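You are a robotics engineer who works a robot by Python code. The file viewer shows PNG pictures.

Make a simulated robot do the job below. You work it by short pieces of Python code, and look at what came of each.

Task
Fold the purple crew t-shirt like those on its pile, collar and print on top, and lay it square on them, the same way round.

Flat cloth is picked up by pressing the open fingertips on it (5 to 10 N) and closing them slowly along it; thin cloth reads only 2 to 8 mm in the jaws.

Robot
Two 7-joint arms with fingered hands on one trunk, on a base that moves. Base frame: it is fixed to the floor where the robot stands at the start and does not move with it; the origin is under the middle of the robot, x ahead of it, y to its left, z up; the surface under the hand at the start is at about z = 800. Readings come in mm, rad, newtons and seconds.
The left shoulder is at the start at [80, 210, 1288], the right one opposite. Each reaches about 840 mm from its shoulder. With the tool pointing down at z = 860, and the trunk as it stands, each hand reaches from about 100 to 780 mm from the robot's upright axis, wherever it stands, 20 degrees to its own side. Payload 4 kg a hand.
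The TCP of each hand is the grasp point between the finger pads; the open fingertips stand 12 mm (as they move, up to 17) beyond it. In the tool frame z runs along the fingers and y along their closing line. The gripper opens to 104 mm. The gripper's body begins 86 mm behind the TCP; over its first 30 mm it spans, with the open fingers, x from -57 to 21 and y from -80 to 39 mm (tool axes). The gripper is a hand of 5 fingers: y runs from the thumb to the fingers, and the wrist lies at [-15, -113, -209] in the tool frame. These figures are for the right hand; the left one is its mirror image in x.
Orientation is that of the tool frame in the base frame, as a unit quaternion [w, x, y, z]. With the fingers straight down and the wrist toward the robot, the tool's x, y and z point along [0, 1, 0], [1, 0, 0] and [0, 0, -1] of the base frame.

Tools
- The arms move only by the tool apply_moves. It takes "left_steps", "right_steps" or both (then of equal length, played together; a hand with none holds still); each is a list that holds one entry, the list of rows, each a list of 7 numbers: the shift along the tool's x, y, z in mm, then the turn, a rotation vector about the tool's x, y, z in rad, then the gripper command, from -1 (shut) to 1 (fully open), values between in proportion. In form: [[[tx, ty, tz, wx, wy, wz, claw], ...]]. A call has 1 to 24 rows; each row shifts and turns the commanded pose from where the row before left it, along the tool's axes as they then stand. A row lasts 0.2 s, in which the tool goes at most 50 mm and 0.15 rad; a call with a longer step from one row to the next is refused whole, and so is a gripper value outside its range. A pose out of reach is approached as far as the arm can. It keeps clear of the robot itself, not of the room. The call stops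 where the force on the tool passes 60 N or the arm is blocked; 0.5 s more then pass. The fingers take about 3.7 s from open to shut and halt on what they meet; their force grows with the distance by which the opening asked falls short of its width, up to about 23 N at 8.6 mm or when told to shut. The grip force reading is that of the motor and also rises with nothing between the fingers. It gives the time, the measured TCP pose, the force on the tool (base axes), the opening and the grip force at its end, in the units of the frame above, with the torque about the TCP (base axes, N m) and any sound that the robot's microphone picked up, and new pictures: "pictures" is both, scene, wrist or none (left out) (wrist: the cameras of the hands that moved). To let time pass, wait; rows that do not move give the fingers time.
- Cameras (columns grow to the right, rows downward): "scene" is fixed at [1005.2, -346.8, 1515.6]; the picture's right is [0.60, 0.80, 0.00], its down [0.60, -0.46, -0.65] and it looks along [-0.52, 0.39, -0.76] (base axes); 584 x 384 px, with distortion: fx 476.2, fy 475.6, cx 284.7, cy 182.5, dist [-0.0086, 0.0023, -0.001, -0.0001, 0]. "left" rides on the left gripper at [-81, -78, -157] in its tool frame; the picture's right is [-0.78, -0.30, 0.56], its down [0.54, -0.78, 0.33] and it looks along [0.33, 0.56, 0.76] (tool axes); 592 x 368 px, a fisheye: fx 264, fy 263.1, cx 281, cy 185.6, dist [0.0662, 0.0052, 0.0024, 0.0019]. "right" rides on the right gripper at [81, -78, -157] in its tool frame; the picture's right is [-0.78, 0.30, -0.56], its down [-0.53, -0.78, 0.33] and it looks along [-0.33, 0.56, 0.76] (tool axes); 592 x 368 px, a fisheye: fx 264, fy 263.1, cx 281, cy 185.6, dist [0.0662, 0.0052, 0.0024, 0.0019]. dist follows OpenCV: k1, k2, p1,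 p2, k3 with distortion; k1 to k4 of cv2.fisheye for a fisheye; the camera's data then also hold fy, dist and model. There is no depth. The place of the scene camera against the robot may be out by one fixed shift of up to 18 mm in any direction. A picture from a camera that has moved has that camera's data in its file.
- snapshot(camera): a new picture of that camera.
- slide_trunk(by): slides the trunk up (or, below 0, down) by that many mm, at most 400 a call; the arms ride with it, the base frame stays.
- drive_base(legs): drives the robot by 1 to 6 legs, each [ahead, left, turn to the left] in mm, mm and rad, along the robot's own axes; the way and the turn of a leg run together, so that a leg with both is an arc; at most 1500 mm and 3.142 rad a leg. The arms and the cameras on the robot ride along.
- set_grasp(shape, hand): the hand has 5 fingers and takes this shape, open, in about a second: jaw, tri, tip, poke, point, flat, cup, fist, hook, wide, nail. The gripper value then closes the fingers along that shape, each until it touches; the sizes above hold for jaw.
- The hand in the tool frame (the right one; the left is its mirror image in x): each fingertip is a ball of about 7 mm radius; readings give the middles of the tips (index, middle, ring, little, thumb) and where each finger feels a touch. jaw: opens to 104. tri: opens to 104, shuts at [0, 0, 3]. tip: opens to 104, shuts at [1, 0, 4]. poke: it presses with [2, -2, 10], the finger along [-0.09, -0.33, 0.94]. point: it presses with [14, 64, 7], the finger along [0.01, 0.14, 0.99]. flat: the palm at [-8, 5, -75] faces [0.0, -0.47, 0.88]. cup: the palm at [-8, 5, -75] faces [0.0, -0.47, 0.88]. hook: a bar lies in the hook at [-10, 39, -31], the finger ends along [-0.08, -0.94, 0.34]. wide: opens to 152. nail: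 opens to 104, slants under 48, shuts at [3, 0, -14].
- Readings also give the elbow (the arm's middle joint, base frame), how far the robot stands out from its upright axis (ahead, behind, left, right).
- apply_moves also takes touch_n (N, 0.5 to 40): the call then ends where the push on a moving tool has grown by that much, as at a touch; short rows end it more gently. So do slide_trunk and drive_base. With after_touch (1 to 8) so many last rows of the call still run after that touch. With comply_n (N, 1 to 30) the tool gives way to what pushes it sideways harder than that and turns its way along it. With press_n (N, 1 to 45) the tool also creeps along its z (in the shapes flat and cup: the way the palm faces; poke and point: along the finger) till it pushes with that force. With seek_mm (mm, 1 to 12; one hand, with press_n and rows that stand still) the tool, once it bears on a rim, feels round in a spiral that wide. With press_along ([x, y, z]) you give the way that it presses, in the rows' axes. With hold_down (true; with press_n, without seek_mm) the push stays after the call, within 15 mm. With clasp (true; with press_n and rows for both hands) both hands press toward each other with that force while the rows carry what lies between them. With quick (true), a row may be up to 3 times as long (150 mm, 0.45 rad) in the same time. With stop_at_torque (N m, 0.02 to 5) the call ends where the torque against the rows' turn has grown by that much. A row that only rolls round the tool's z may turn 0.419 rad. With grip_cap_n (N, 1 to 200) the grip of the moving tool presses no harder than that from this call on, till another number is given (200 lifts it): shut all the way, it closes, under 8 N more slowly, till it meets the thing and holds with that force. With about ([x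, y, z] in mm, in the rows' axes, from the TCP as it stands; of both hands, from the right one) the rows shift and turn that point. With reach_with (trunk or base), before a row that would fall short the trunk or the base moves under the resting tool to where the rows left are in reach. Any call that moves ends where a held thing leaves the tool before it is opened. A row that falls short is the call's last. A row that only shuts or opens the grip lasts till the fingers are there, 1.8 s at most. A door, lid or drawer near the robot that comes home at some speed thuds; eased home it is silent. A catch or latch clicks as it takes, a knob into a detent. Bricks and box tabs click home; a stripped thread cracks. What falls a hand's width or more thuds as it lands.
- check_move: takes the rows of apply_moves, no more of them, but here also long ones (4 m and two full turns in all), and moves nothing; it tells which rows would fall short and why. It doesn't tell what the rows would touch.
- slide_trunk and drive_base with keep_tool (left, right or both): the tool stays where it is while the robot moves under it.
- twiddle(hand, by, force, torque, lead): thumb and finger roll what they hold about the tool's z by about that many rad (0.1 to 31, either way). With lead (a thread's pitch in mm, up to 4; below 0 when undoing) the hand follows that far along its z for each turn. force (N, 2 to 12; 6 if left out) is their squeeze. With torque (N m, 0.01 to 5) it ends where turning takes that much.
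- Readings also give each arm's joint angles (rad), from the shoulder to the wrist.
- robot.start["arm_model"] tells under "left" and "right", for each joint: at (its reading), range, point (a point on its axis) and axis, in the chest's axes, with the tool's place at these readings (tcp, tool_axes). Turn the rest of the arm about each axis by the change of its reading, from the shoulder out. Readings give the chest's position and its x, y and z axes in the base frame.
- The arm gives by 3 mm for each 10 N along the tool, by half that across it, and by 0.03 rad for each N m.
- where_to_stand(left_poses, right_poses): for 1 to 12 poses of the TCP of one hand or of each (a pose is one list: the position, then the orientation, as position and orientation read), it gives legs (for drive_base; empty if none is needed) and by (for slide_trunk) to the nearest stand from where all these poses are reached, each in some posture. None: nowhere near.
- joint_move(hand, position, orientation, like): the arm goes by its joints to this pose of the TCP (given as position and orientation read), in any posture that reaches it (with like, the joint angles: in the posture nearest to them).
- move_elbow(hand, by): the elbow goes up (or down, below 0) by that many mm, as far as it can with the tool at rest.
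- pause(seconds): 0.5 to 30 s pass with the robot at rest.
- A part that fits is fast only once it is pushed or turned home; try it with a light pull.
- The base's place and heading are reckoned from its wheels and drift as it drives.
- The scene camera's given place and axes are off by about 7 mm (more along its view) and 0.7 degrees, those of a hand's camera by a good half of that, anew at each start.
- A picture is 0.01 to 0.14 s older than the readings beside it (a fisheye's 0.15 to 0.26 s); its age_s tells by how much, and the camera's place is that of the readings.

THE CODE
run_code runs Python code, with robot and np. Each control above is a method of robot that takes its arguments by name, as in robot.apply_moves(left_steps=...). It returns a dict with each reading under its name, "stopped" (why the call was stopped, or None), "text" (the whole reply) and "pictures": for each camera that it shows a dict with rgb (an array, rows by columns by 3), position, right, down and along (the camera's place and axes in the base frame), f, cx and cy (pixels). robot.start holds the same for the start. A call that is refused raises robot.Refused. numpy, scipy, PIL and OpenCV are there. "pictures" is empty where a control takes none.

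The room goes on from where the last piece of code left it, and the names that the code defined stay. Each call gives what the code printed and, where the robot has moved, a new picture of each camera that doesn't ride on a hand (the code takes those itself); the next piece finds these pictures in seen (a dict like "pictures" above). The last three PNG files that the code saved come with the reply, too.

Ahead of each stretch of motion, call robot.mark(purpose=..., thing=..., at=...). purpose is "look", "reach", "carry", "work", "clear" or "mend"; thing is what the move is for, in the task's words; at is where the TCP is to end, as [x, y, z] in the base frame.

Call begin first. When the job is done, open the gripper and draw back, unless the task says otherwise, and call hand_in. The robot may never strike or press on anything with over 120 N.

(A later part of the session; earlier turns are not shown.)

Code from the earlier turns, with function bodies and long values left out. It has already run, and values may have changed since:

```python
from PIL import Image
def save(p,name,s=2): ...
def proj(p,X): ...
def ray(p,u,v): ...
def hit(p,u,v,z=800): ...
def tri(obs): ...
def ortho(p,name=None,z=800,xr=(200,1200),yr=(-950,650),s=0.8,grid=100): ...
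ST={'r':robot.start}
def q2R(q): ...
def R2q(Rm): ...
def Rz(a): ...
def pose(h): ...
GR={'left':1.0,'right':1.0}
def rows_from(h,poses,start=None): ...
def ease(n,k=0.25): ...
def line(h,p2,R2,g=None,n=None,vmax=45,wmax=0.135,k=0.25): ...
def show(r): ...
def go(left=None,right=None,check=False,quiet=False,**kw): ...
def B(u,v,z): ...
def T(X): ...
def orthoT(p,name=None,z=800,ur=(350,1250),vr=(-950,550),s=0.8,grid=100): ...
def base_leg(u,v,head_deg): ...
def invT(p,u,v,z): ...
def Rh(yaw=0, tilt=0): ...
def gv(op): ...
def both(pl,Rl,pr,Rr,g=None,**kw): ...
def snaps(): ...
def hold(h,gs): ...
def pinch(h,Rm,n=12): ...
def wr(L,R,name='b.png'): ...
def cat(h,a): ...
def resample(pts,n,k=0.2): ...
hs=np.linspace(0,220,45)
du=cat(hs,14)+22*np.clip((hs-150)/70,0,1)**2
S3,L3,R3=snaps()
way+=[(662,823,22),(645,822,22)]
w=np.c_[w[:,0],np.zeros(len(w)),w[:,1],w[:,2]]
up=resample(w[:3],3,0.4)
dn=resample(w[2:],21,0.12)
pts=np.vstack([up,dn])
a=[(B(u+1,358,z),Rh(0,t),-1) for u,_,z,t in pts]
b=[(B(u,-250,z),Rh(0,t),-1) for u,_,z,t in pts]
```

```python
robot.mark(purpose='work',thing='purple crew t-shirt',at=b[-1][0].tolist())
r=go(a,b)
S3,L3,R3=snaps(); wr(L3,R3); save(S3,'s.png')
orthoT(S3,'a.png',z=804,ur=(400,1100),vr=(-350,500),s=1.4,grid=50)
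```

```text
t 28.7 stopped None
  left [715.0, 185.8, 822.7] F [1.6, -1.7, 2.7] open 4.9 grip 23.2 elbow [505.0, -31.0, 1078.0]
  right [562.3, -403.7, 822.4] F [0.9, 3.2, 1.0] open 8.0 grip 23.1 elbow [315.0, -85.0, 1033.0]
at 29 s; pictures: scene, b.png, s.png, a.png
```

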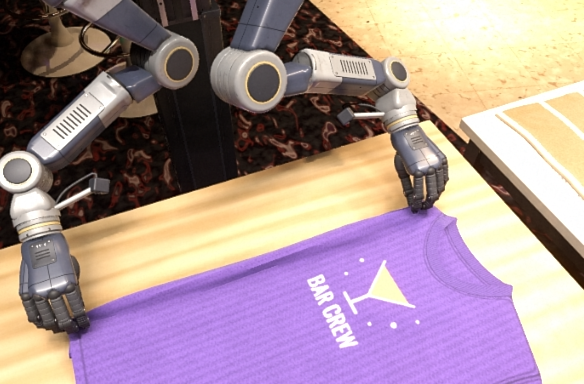

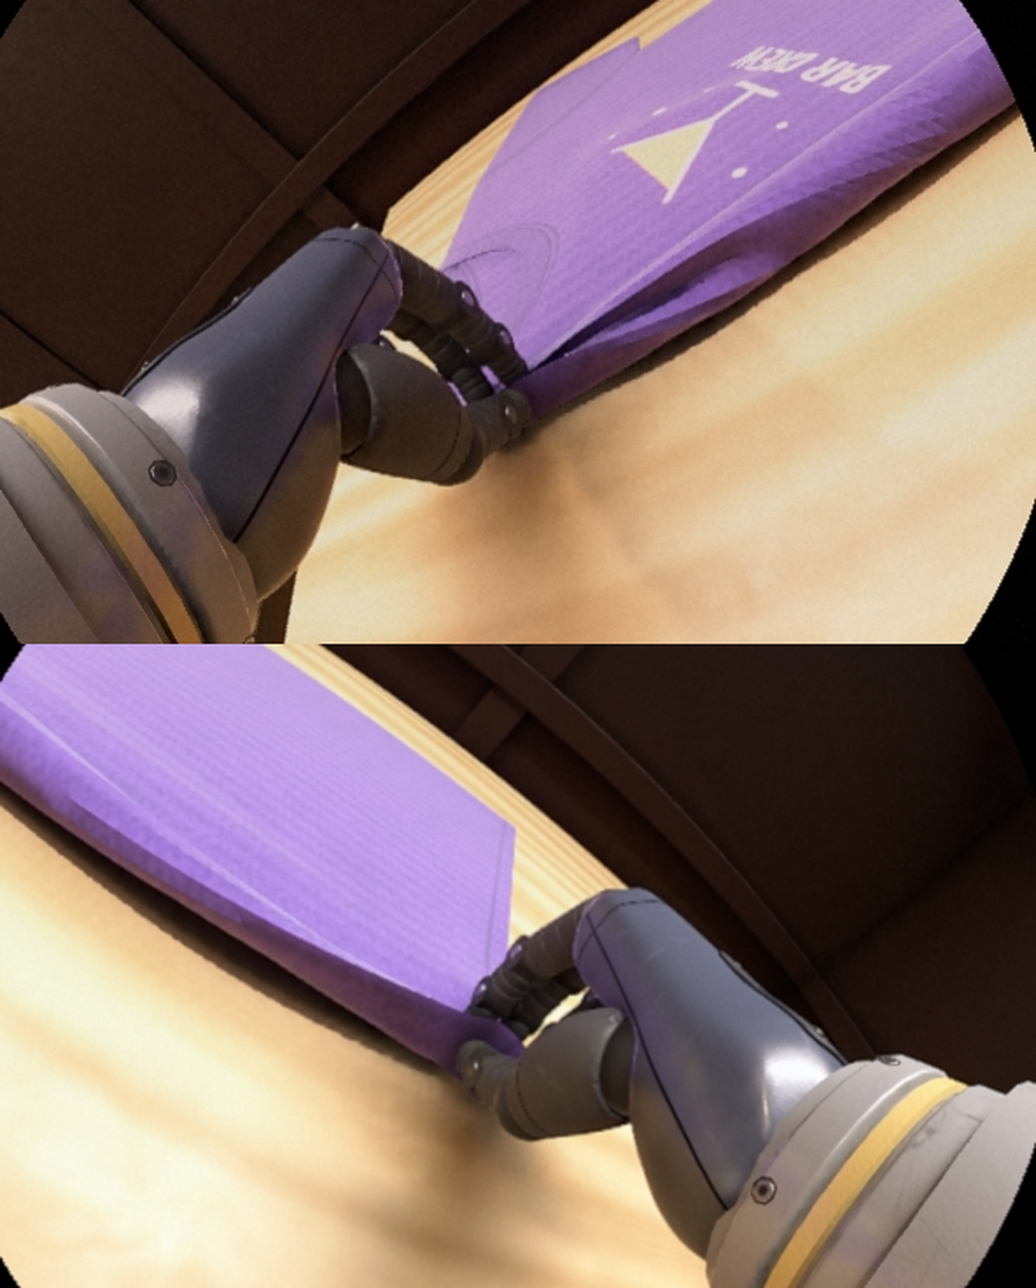

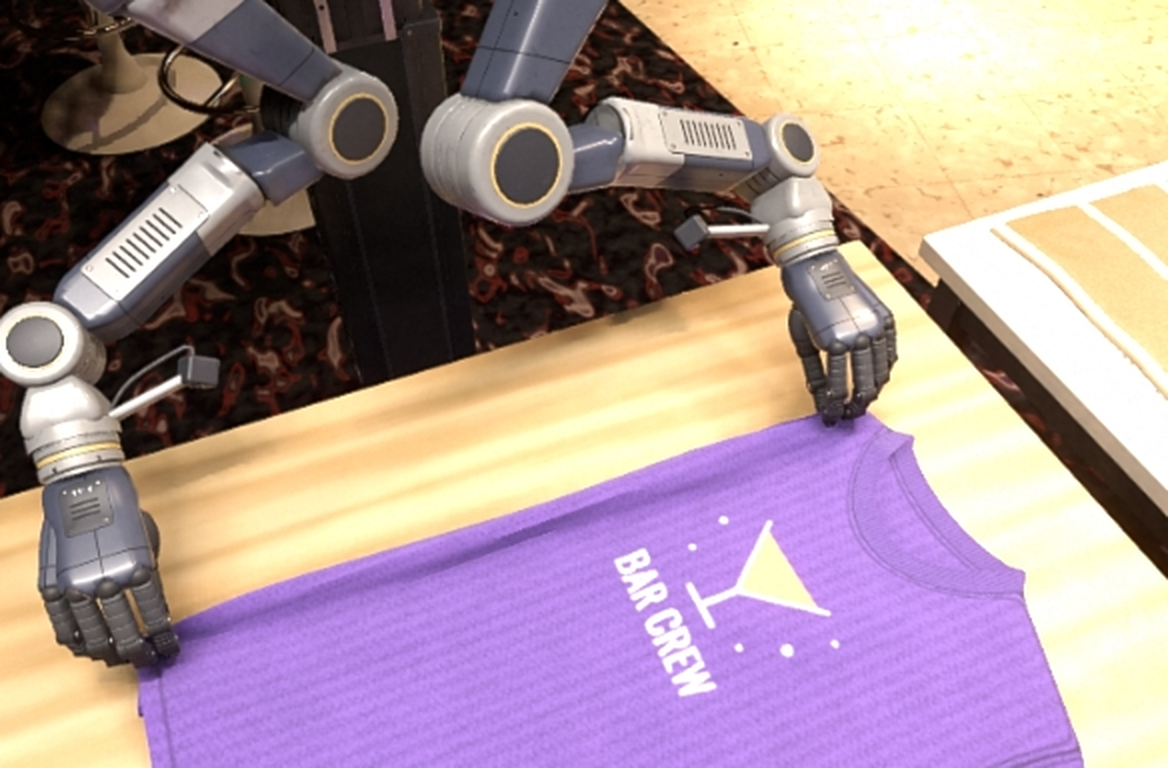

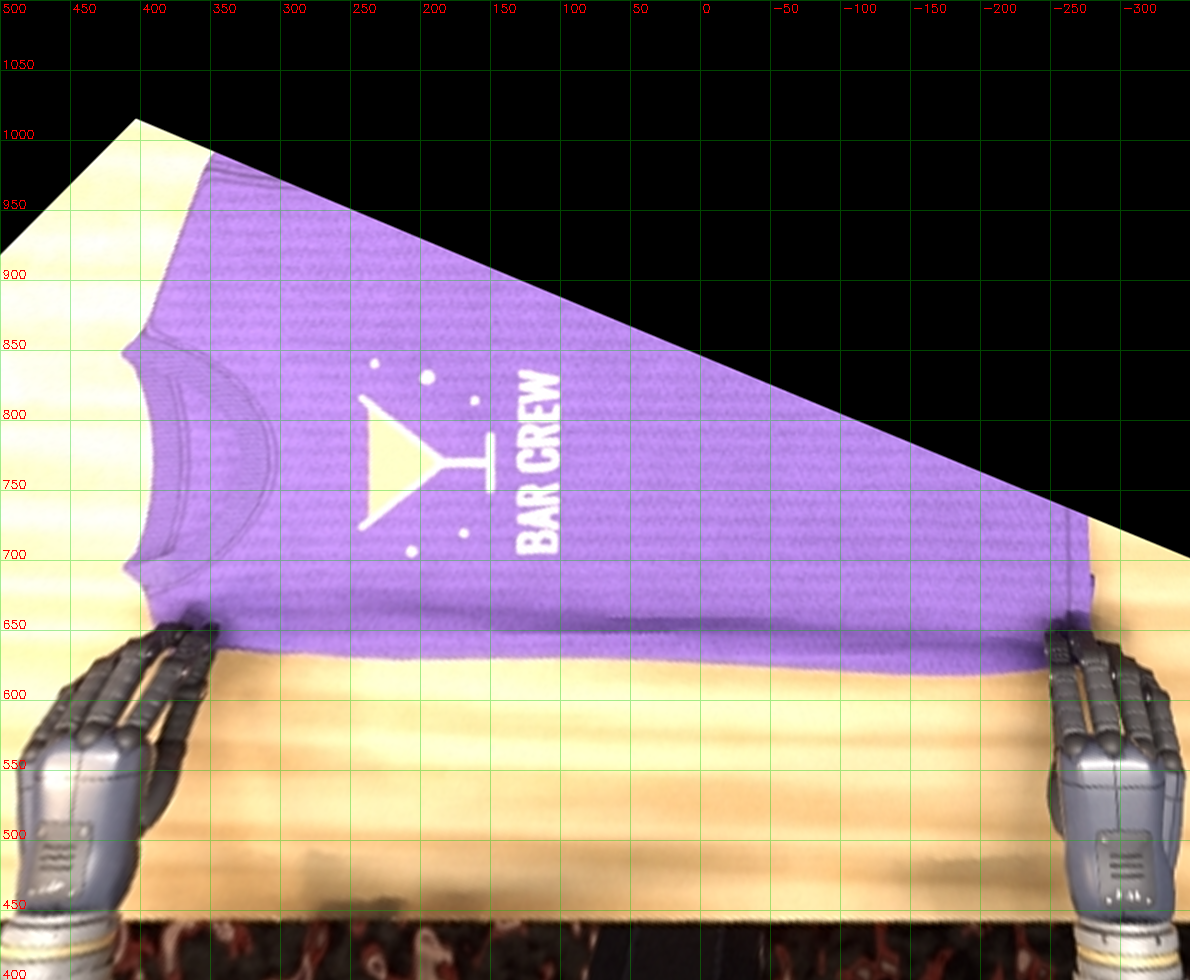

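```python
robot.mark(purpose='clear',thing='purple crew t-shirt',at=B(640,-250,860).tolist())
rel=[(645,822,22,16),(644,823,21,22),(643,824,20,28),(642,826,18,34),(641,829,16,40),(640,836,13,45),(640,848,9,50),(646,862,5,54)]
a=[(B(u+1,358,z),Rh(0,t),gv(o)) for u,z,t,o in rel]
b=[(B(u,-250,z),Rh(0,t),gv(o)) for u,z,t,o in rel]
r=go(a,b)
S4,L4,R4=snaps(); wr(L4,R4)
orthoT(S4,'a.png',z=804,ur=(400,1100),vr=(-350,500),s=1.4,grid=50)
```

```text
t 31.4 stopped None
  left [715.9, 184.4, 861.6] F [0.9, -1.0, 0.1] open 53.2 grip 0.1 elbow [530.0, -56.0, 1118.0]
  right [563.2, -403.5, 861.8] F [-0.8, 2.6, 0.6] open 53.2 grip 0.0 elbow [307.0, -115.0, 1017.0]
at 31 s; pictures: scene, b.png, a.png
```

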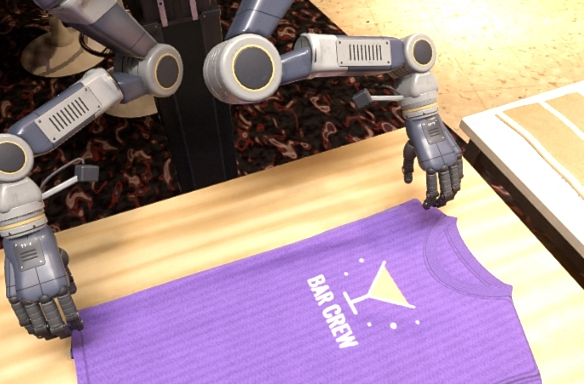

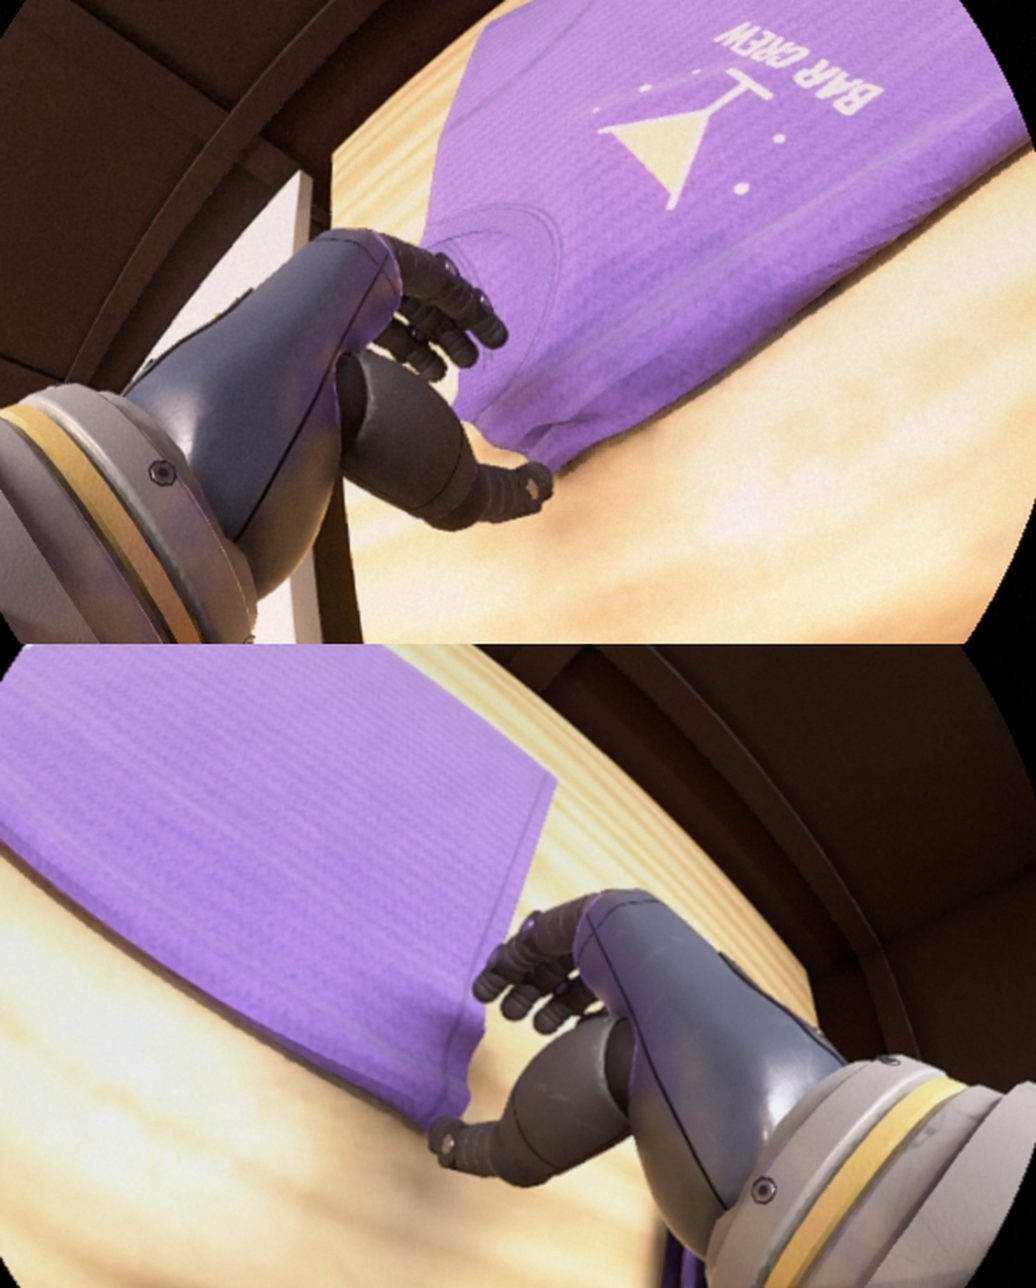

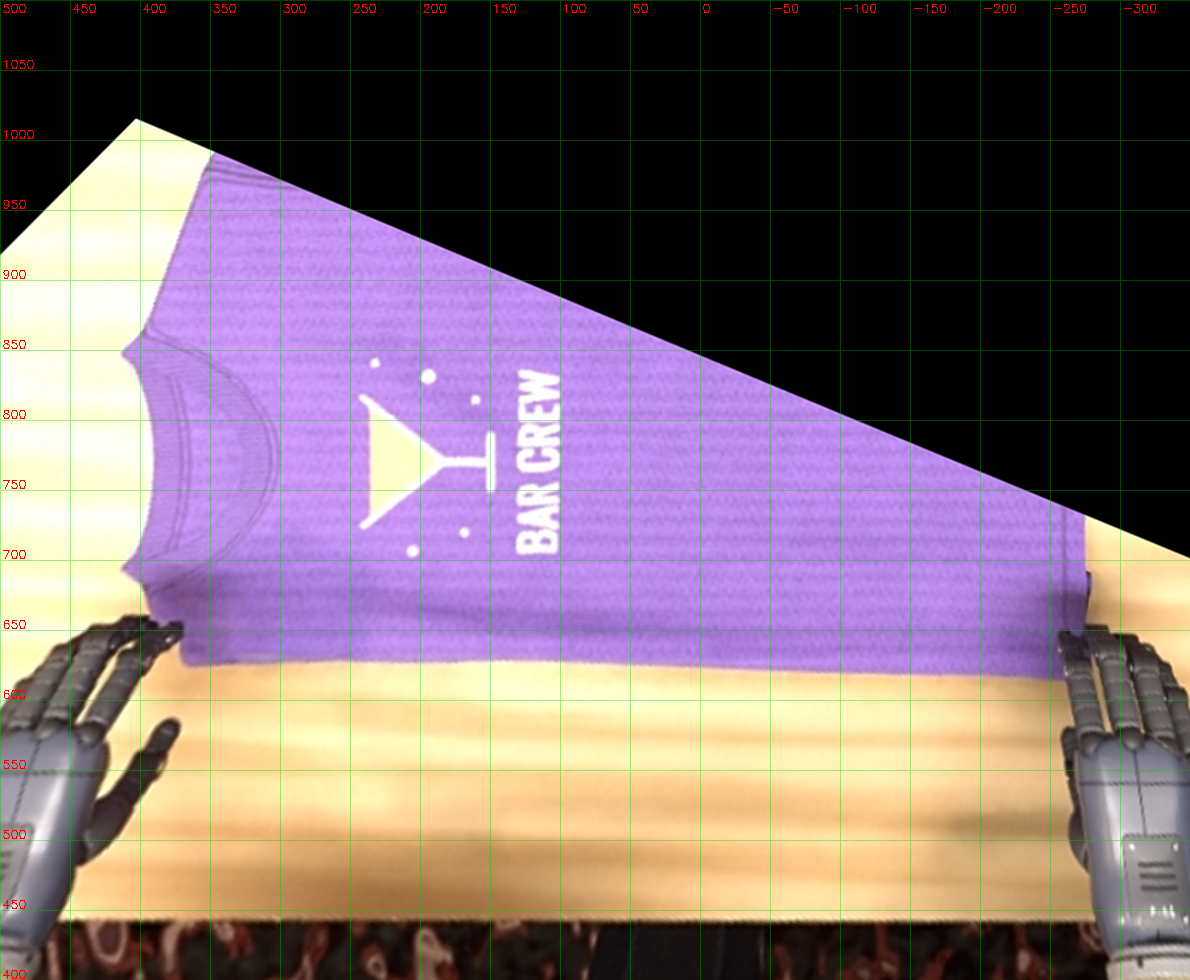

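```python
robot.mark(purpose='reach',thing='purple crew t-shirt',at=B(912,-245,813).tolist())
a,b=both(B(915,355,870),Rh(0,1),B(910,-245,870),Rh(0,1),gv(54))
r=go(a,b)
S5,L5,R5=snaps()
a=orthoT(L5,z=803,ur=(600,1180),vr=(50,450),s=1.6,grid=50); b=orthoT(R5,z=803,ur=(600,1180),vr=(-350,50),s=1.6,grid=50)
Image.fromarray(np.hstack([a,b])).save('a.png')
a=orthoT(L4,z=806,ur=(560,1140),vr=(50,450),s=1.6,grid=50); b=orthoT(R4,z=806,ur=(560,1140),vr=(-350,50),s=1.6,grid=50)
Image.fromarray(np.hstack([a,b])).save('b.png')
save(S5,'s.png')
```

```text
t 33.6 stopped None
  left [974.3, 115.2, 870.1] F [0.0, -0.6, -0.1] open 53.2 grip 0.0 elbow [633.0, -9.0, 1174.0]
  right [820.0, -465.1, 869.9] F [-0.3, 3.8, 1.0] open 53.2 grip 0.0 elbow [406.0, -398.0, 1047.0]
at 34 s; pictures: scene, a.png, b.png, s.png
```

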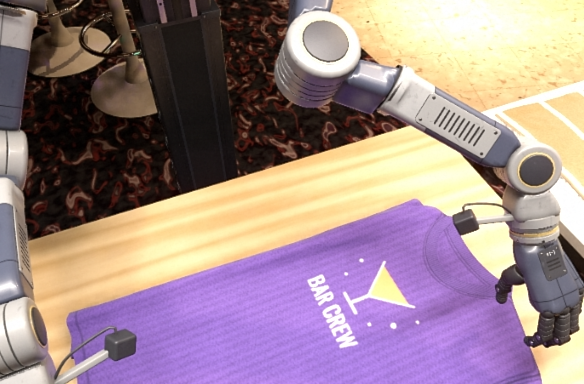

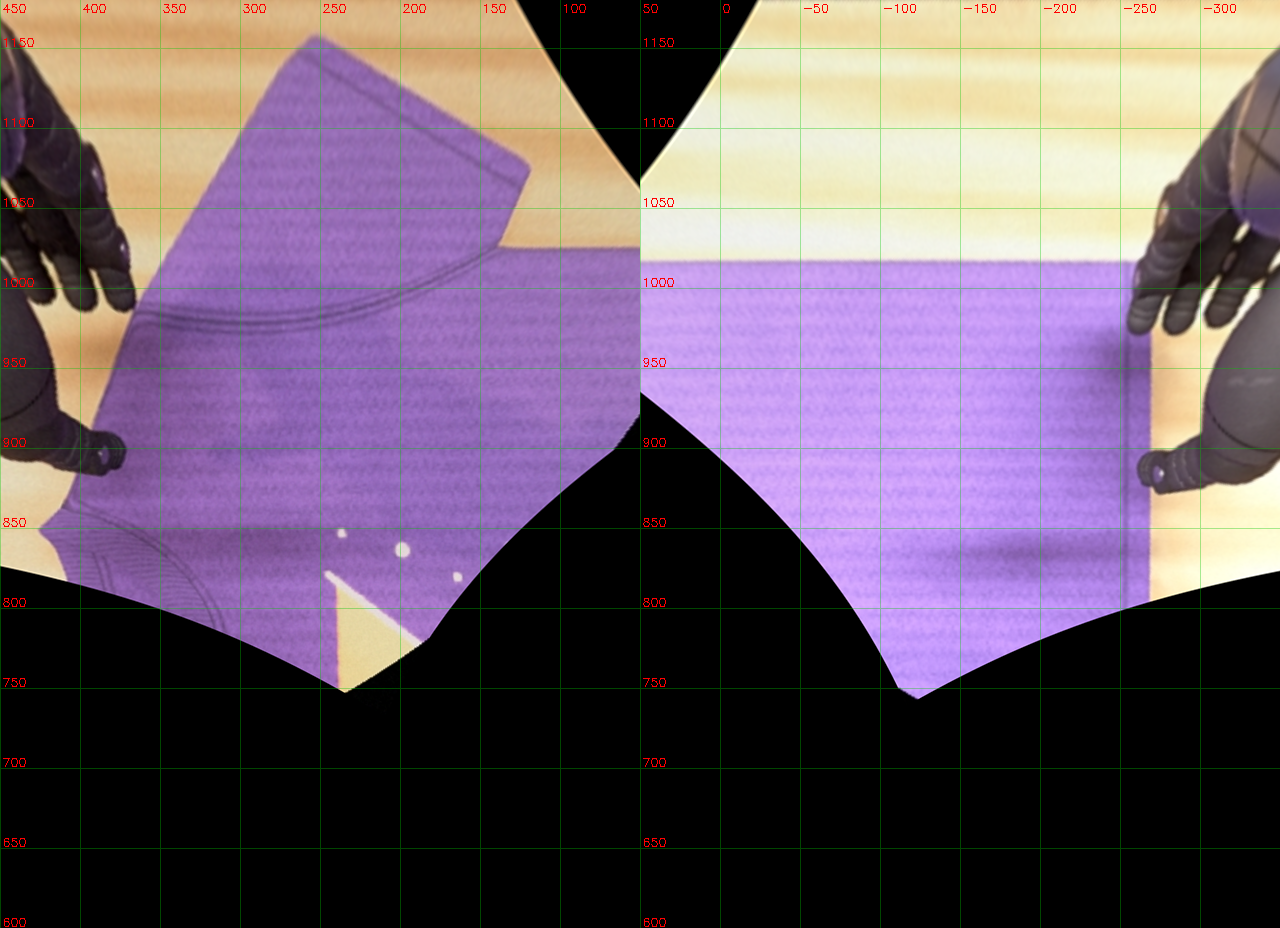

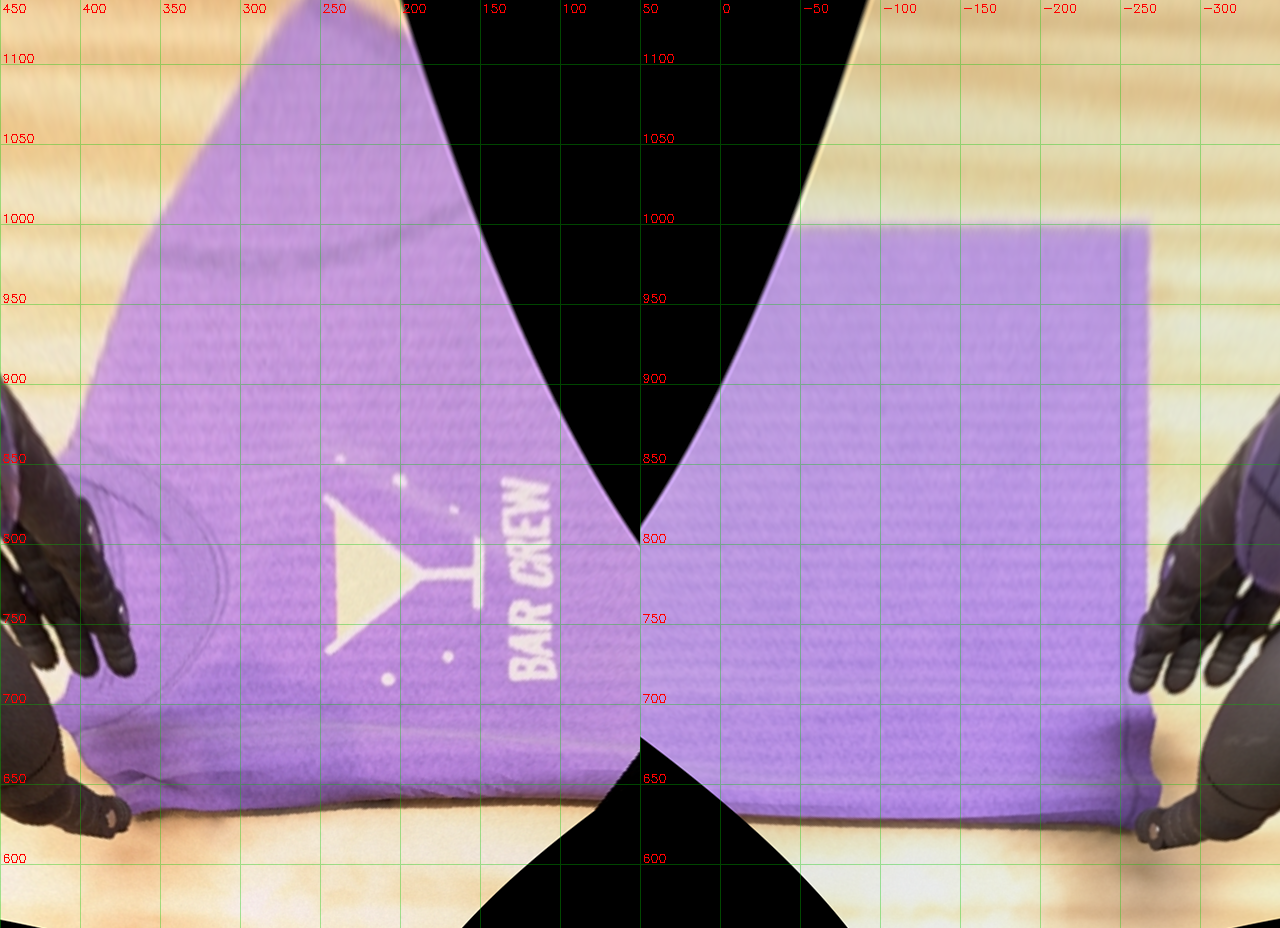

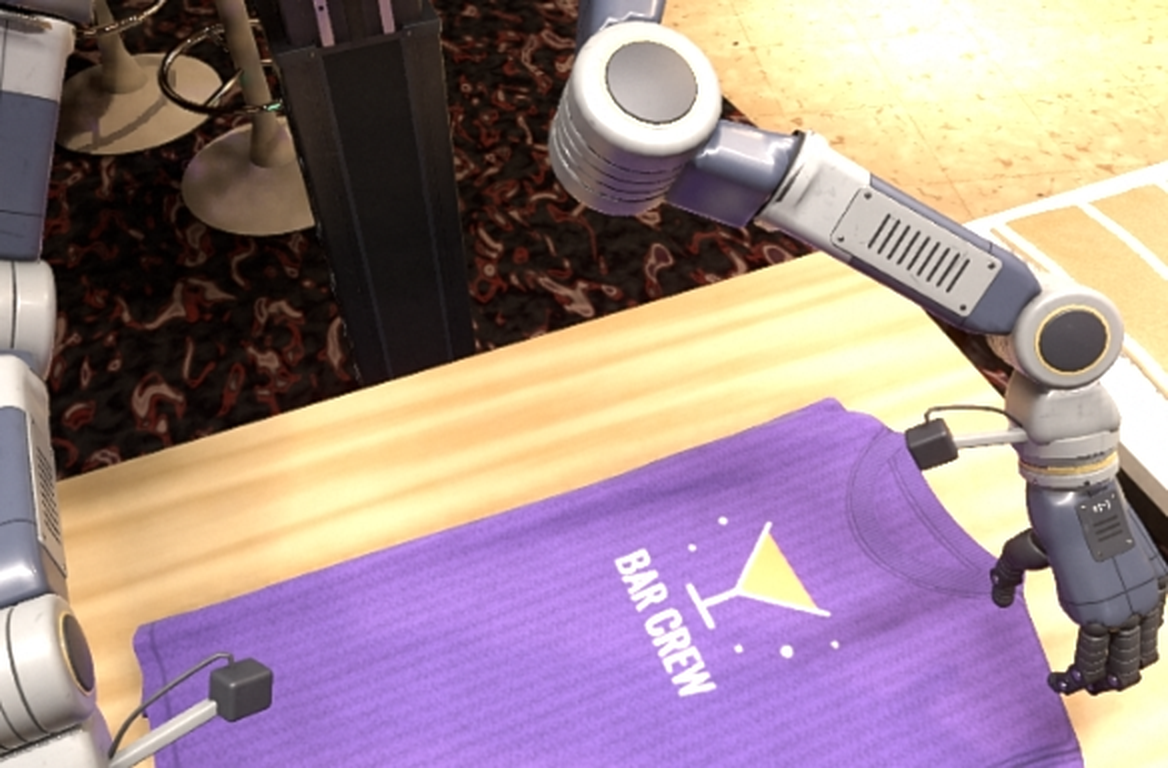

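```python
a,b=both(B(916,349,819),Rh(0,1),B(909,-243,819),Rh(0,1),n=4)
r=go(a,b)
r=go(hold('left',[GR['left']]*5),hold('right',[GR['right']]*5),press_n=7)
robot.mark(purpose='work',thing='purple crew t-shirt',at=B(909,-243,813).tolist())
r=go(pinch('left',Rh(0,1.0)),pinch('right',Rh(0,1.0)),press_n=7)
S3,L3,R3=snaps(); wr(L3,R3)
orthoT(S3,'a.png',z=804,ur=(400,1100),vr=(-350,500),s=1.4,grid=50)
```

```text
t 35.7 stopped None
  left [974.0, 110.0, 818.5] F [1.0, 0.1, -0.5] open 53.2 grip 0.0 elbow [633.0, 9.0, 1151.0]
  right [819.7, -462.0, 819.3] F [-0.4, 1.1, 2.7] open 53.2 grip 0.1 elbow [406.0, -387.0, 1041.0]
t 37.0 stopped None
  left [974.6, 109.4, 813.5] F [0.0, 0.5, 7.3] open 53.9 grip 0.0 elbow [634.0, 12.0, 1148.0]
  right [819.1, -462.1, 814.2] F [-1.5, 1.6, 3.7] open 53.2 grip 0.0 elbow [407.0, -386.0, 1040.0]
t 42.1 stopped None
  left [974.3, 108.8, 813.3] F [0.3, -1.2, 6.6] open 8.0 grip 22.6 elbow [632.0, 12.0, 1147.0]
  right [821.2, -463.1, 812.5] F [-0.6, -1.2, 7.7] open 8.0 grip 23.2 elbow [407.0, -385.0, 1040.0]
at 42 s; pictures: scene, b.png, a.png
```

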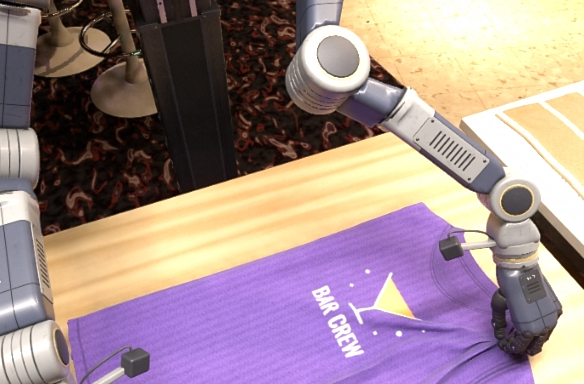

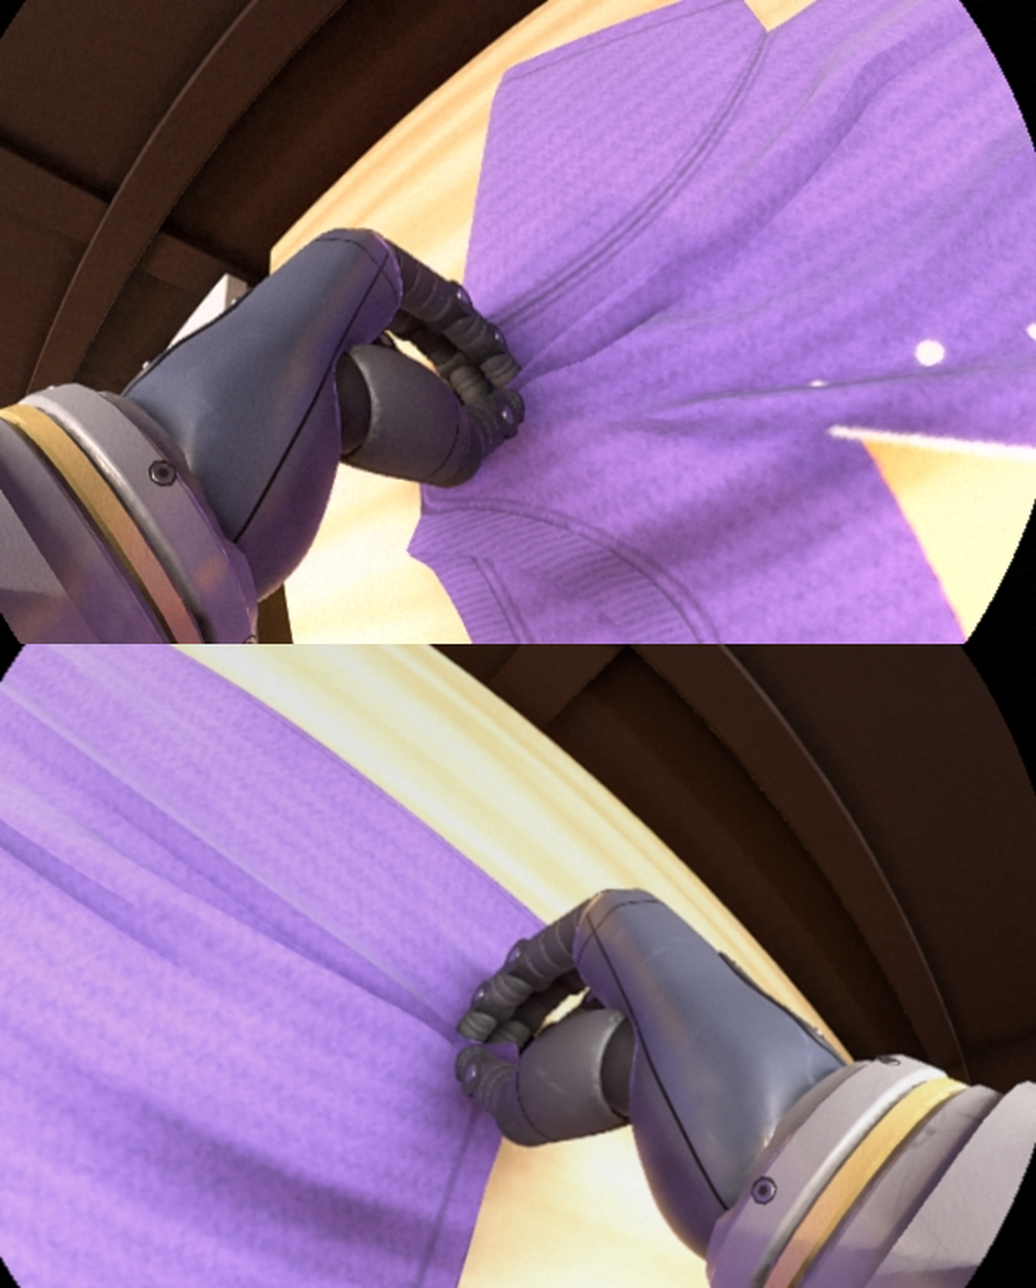

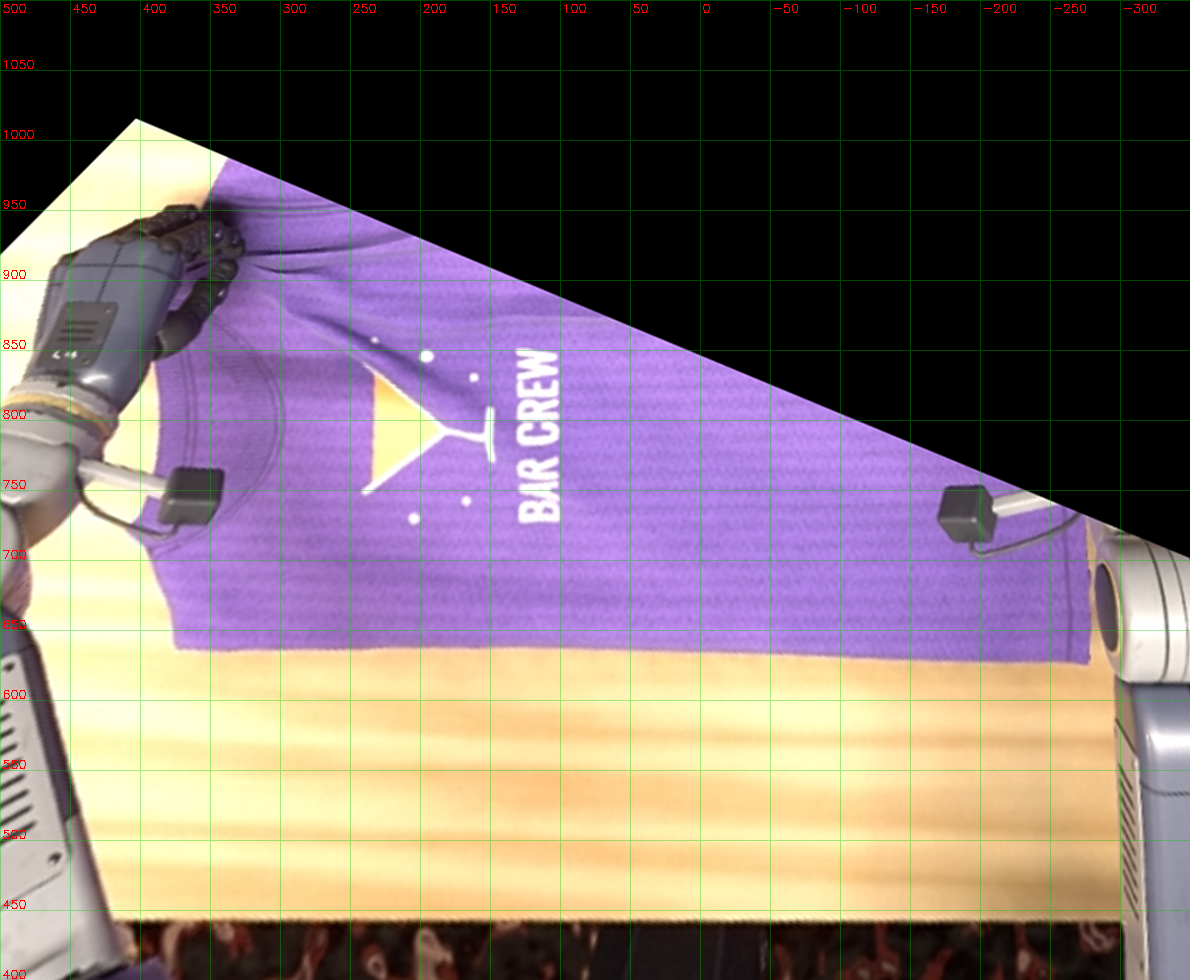

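```python
hs=np.linspace(0,246,45)
du=cat(hs,10)+30*np.clip(hs/120,0,1)
pts=resample(np.c_[du,np.minimum(hs/20,3),hs],17)
print(pts[-1])
a=[(B(916-d,349+w,813+h),Rh(0,1),-1) for d,w,h in pts]
b=[(B(910-d,-243-w,813+h),Rh(0,1),-1) for d,w,h in pts]
c=go(a,b,check=True)
if 'every row is in reach' in c['text']:
    robot.mark(purpose='work',thing='purple crew t-shirt',at=b[-1][0].tolist())
    r=go(a,b)
    S3,L3,R3=snaps(); wr(L3,R3); save(S3,'s.png')
```

```text
[246.4510345   3.        246.       ]
every row is in reach
left fingertips at the last pose, as now bent (base frame): [[747.0, 166.0, 1053.0], [751.0, 181.0, 1054.0], [751.0, 199.0, 1056.0], [756.0, 213.0, 1069.0], [733.0, 173.0, 1056.0]]
right fingertips at the last pose, as now bent (base frame): [[594.0, -399.0, 1053.0], [591.0, -416.0, 1053.0], [582.0, -431.0, 1055.0], [580.0, -447.0, 1068.0], [578.0, -401.0, 1056.0]]
t 46.1 stopped None
  left [736.3, 172.9, 1056.8] F [1.0, -1.1, 0.4] open 6.3 grip 23.2 elbow [581.0, -78.0, 1224.0]
  right [582.2, -403.7, 1056.3] F [-0.1, 2.5, -0.9] open 5.2 grip 22.8 elbow [312.0, -344.0, 1006.0]
at 46 s; pictures: scene, b.png, s.png
```

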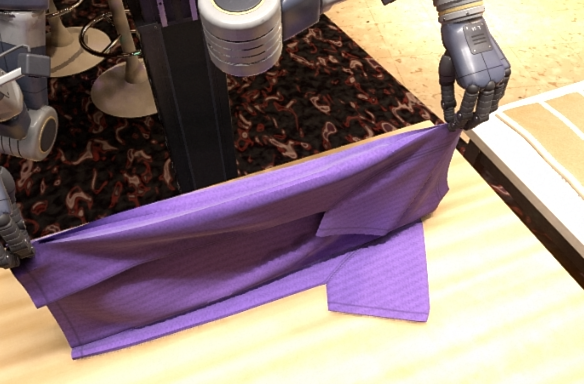

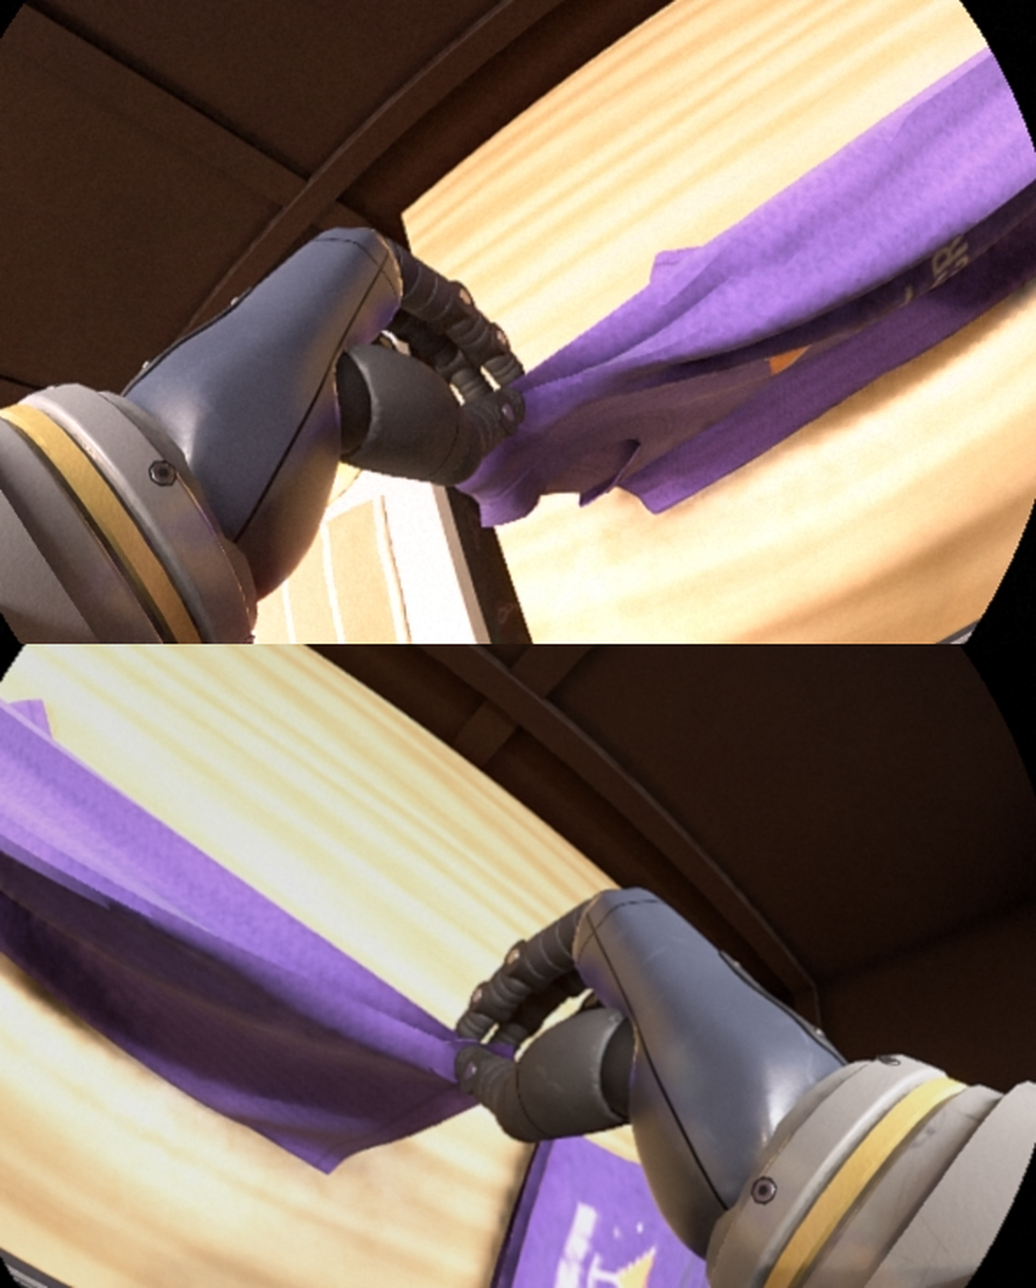

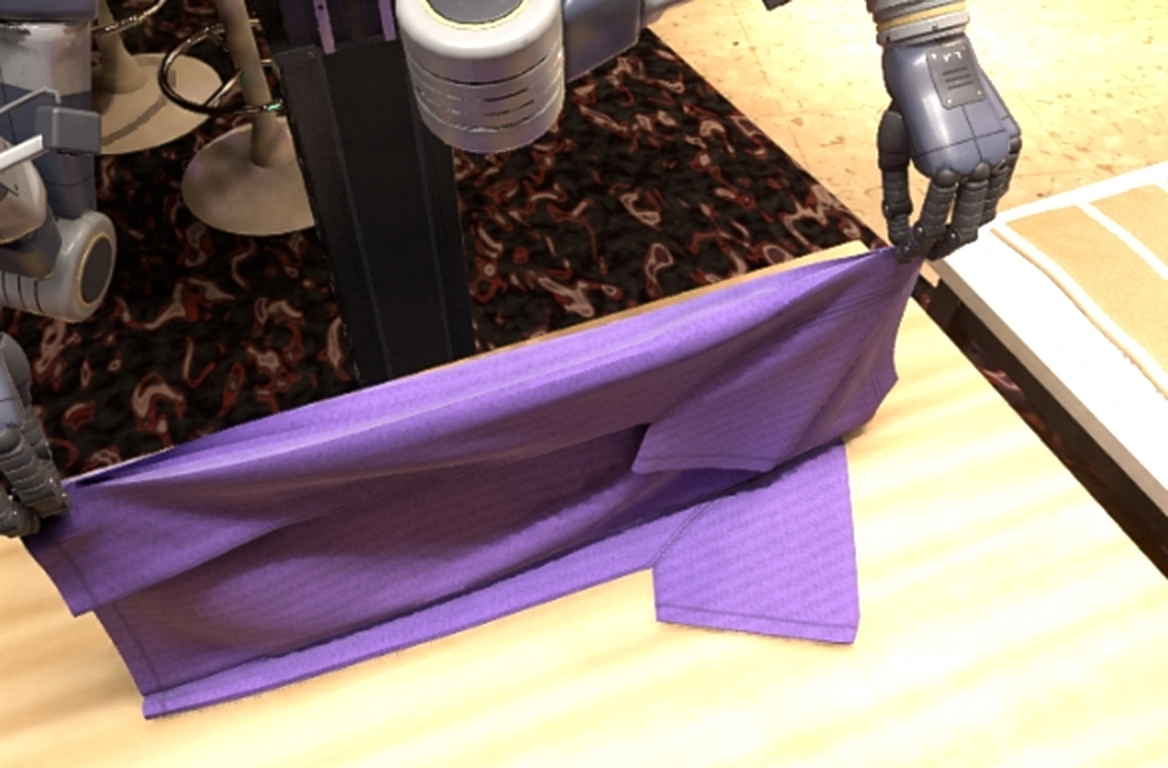

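```python
for nm,(x,y) in {'hemcorner':(146,718),'mid':(400,640),'armpit':(653,568),'under':(657,621),'sleevetip':(853,643)}.items():
    print(nm,np.round(T(hit(S3,x/2,y/2,803))))
for nm,(x,y) in {'fartip':(768,471),'farunder':(633,472),'farhem':(76,615)}.items():
    print(nm,[np.round(T(hit(S3,x/2,y/2,z))) for z in (805,820,840,870,900,950)])
print('Lcam fold corner',np.round(T(hit(L3,655/1.75,513/1.75,806))),np.round(T(hit(L3,900/1.75,375/1.75,806))))
print('Rcam fold corner',np.round(T(hit(R3,330/1.75,(1172-644)/1.75,806))),np.round(T(hit(R3,100/1.75,(1040-644)/1.75,806))))
orthoT(S3,'a.png',z=803,ur=(400,1100),vr=(-350,500),s=1.4,grid=50)
```

```text
hemcorner [ 693. -276.  803.]
mid [706. -83. 803.]
armpit [725. 130. 803.]
under [769. 112. 803.]
sleevetip [846. 247. 803.]
fartip [array([678., 268., 805.]), array([686., 260., 820.]), array([697., 250., 840.]), array([713., 235., 870.]), array([729., 221., 900.]), array([756., 196., 950.])]
farunder [array([632., 155., 805.]), array([641., 150., 820.]), array([653., 143., 840.]), array([671., 133., 870.]), array([689., 123., 900.]), array([719., 106., 950.])]
farhem [array([ 586., -318.,  805.]), array([ 596., -313.,  820.]), array([ 609., -307.,  840.]), array([ 629., -297.,  870.]), array([ 649., -287.,  900.]), array([ 683., -271.,  950.])]
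Lcam fold corner [629. 371. 806.] [626. 140. 806.]
Rcam fold corner [ 612. -269.  806.] [614. -53. 806.]
at 46 s; pictures: a.png
```

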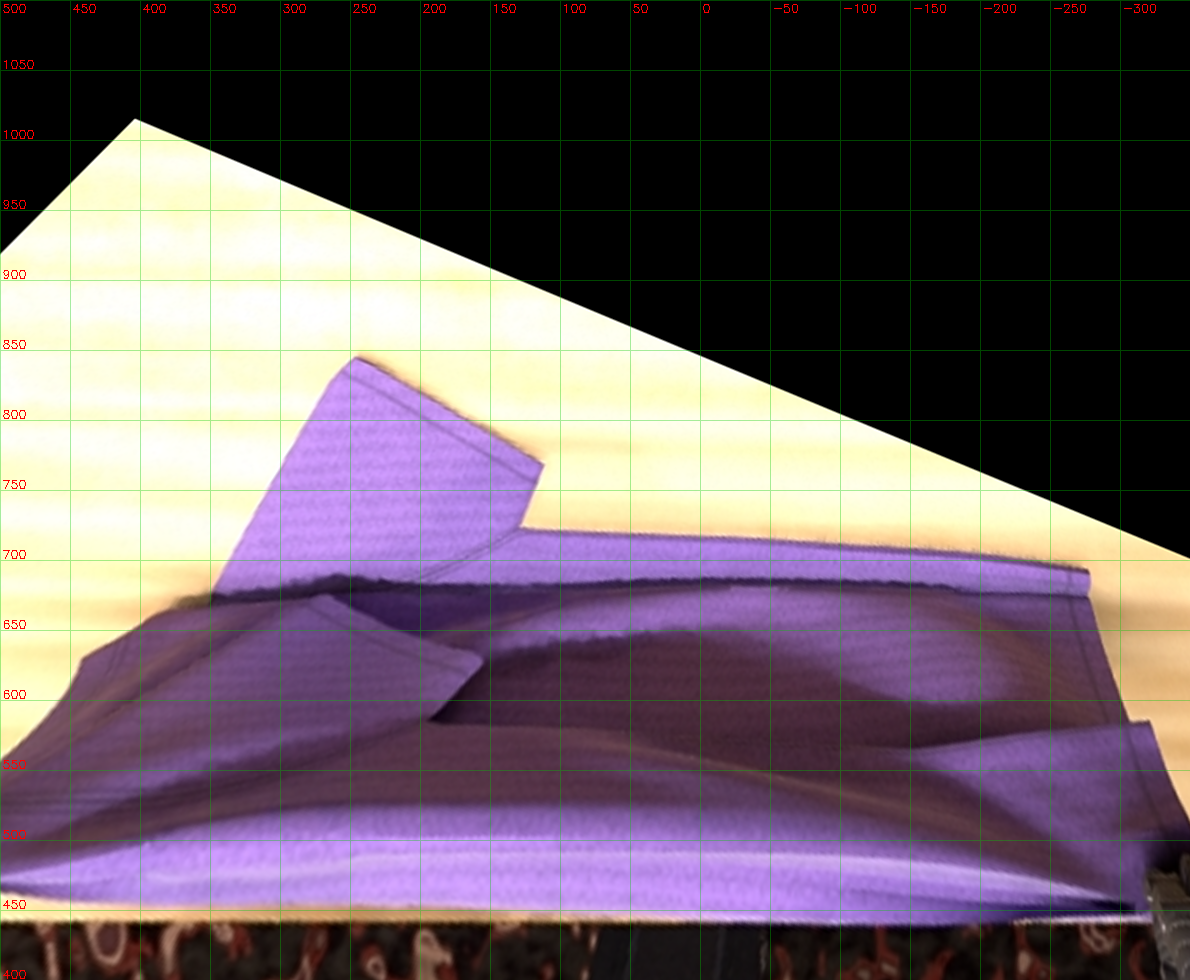

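```python
way=[(669,1056,1),(672,1040,1),(680,1023,1)]
for h in np.linspace(200,22,25):
    way.append((886-cat(h,5)-14*h/200,805+h,1-13*np.clip((150-h)/128,0,1)))
way+=[(886,824,-12)]
w=np.array(way); w=np.c_[w[:,0],np.zeros(len(w)),w[:,1],w[:,2]]
pts=resample(w,21,0.15); print(np.round(pts).astype(int).tolist())
fr=np.linspace(0,1,len(pts))
a=[(B(u+1,352,z),Rh(0,t),-1) for u,_,z,t in pts]
b=[(B(u-5-2*f,-246,z),Rh(0,t),-1) for (u,_,z,t),f in zip(pts,fr)]
c=go(a,b,check=True)
if 'every row is in reach' in c['text']:
    robot.mark(purpose='work',thing='purple crew t-shirt',at=b[-1][0].tolist())
    r=go(a,b)
    S3,L3,R3=snaps(); wr(L3,R3); orthoT(S3,'a.png',z=804,ur=(400,1100),vr=(-350,500),s=1.4,grid=50)
```

```text
[[670, 0, 1053, 1], [671, 0, 1045, 1], [676, 0, 1031, 1], [684, 0, 1015, 1], [694, 0, 1000, 1], [707, 0, 987, 1], [721, 0, 975, 1], [734, 0, 962, 1], [747, 0, 950, 0], [760, 0, 937, -1], [773, 0, 924, -2], [786, 0, 911, -3], [799, 0, 899, -5], [812, 0, 886, -6], [825, 0, 873, -7], [838, 0, 860, -9], [851, 0, 847, -10], [863, 0, 834, -11], [875, 0, 826, -12], [883, 0, 825, -12], [886, 0, 824, -12]]
every row is in reach
left fingertips at the last pose, as now bent (base frame): [[957.0, 111.0, 818.0], [960.0, 128.0, 818.0], [960.0, 145.0, 823.0], [968.0, 158.0, 834.0], [945.0, 118.0, 824.0]]
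right fingertips at the last pose, as now bent (base frame): [[801.0, -455.0, 818.0], [796.0, -471.0, 818.0], [788.0, -486.0, 823.0], [788.0, -502.0, 834.0], [786.0, -456.0, 824.0]]
t 51.5 stopped None
  left [947.3, 119.4, 824.2] F [1.3, -1.4, -1.1] open 5.6 grip 22.7 elbow [639.0, 11.0, 1158.0]
  right [790.3, -457.9, 824.1] F [-0.5, 3.9, -0.6] open 4.9 grip 23.3 elbow [423.0, -397.0, 1052.0]
at 52 s; pictures: scene, b.png, a.png
```

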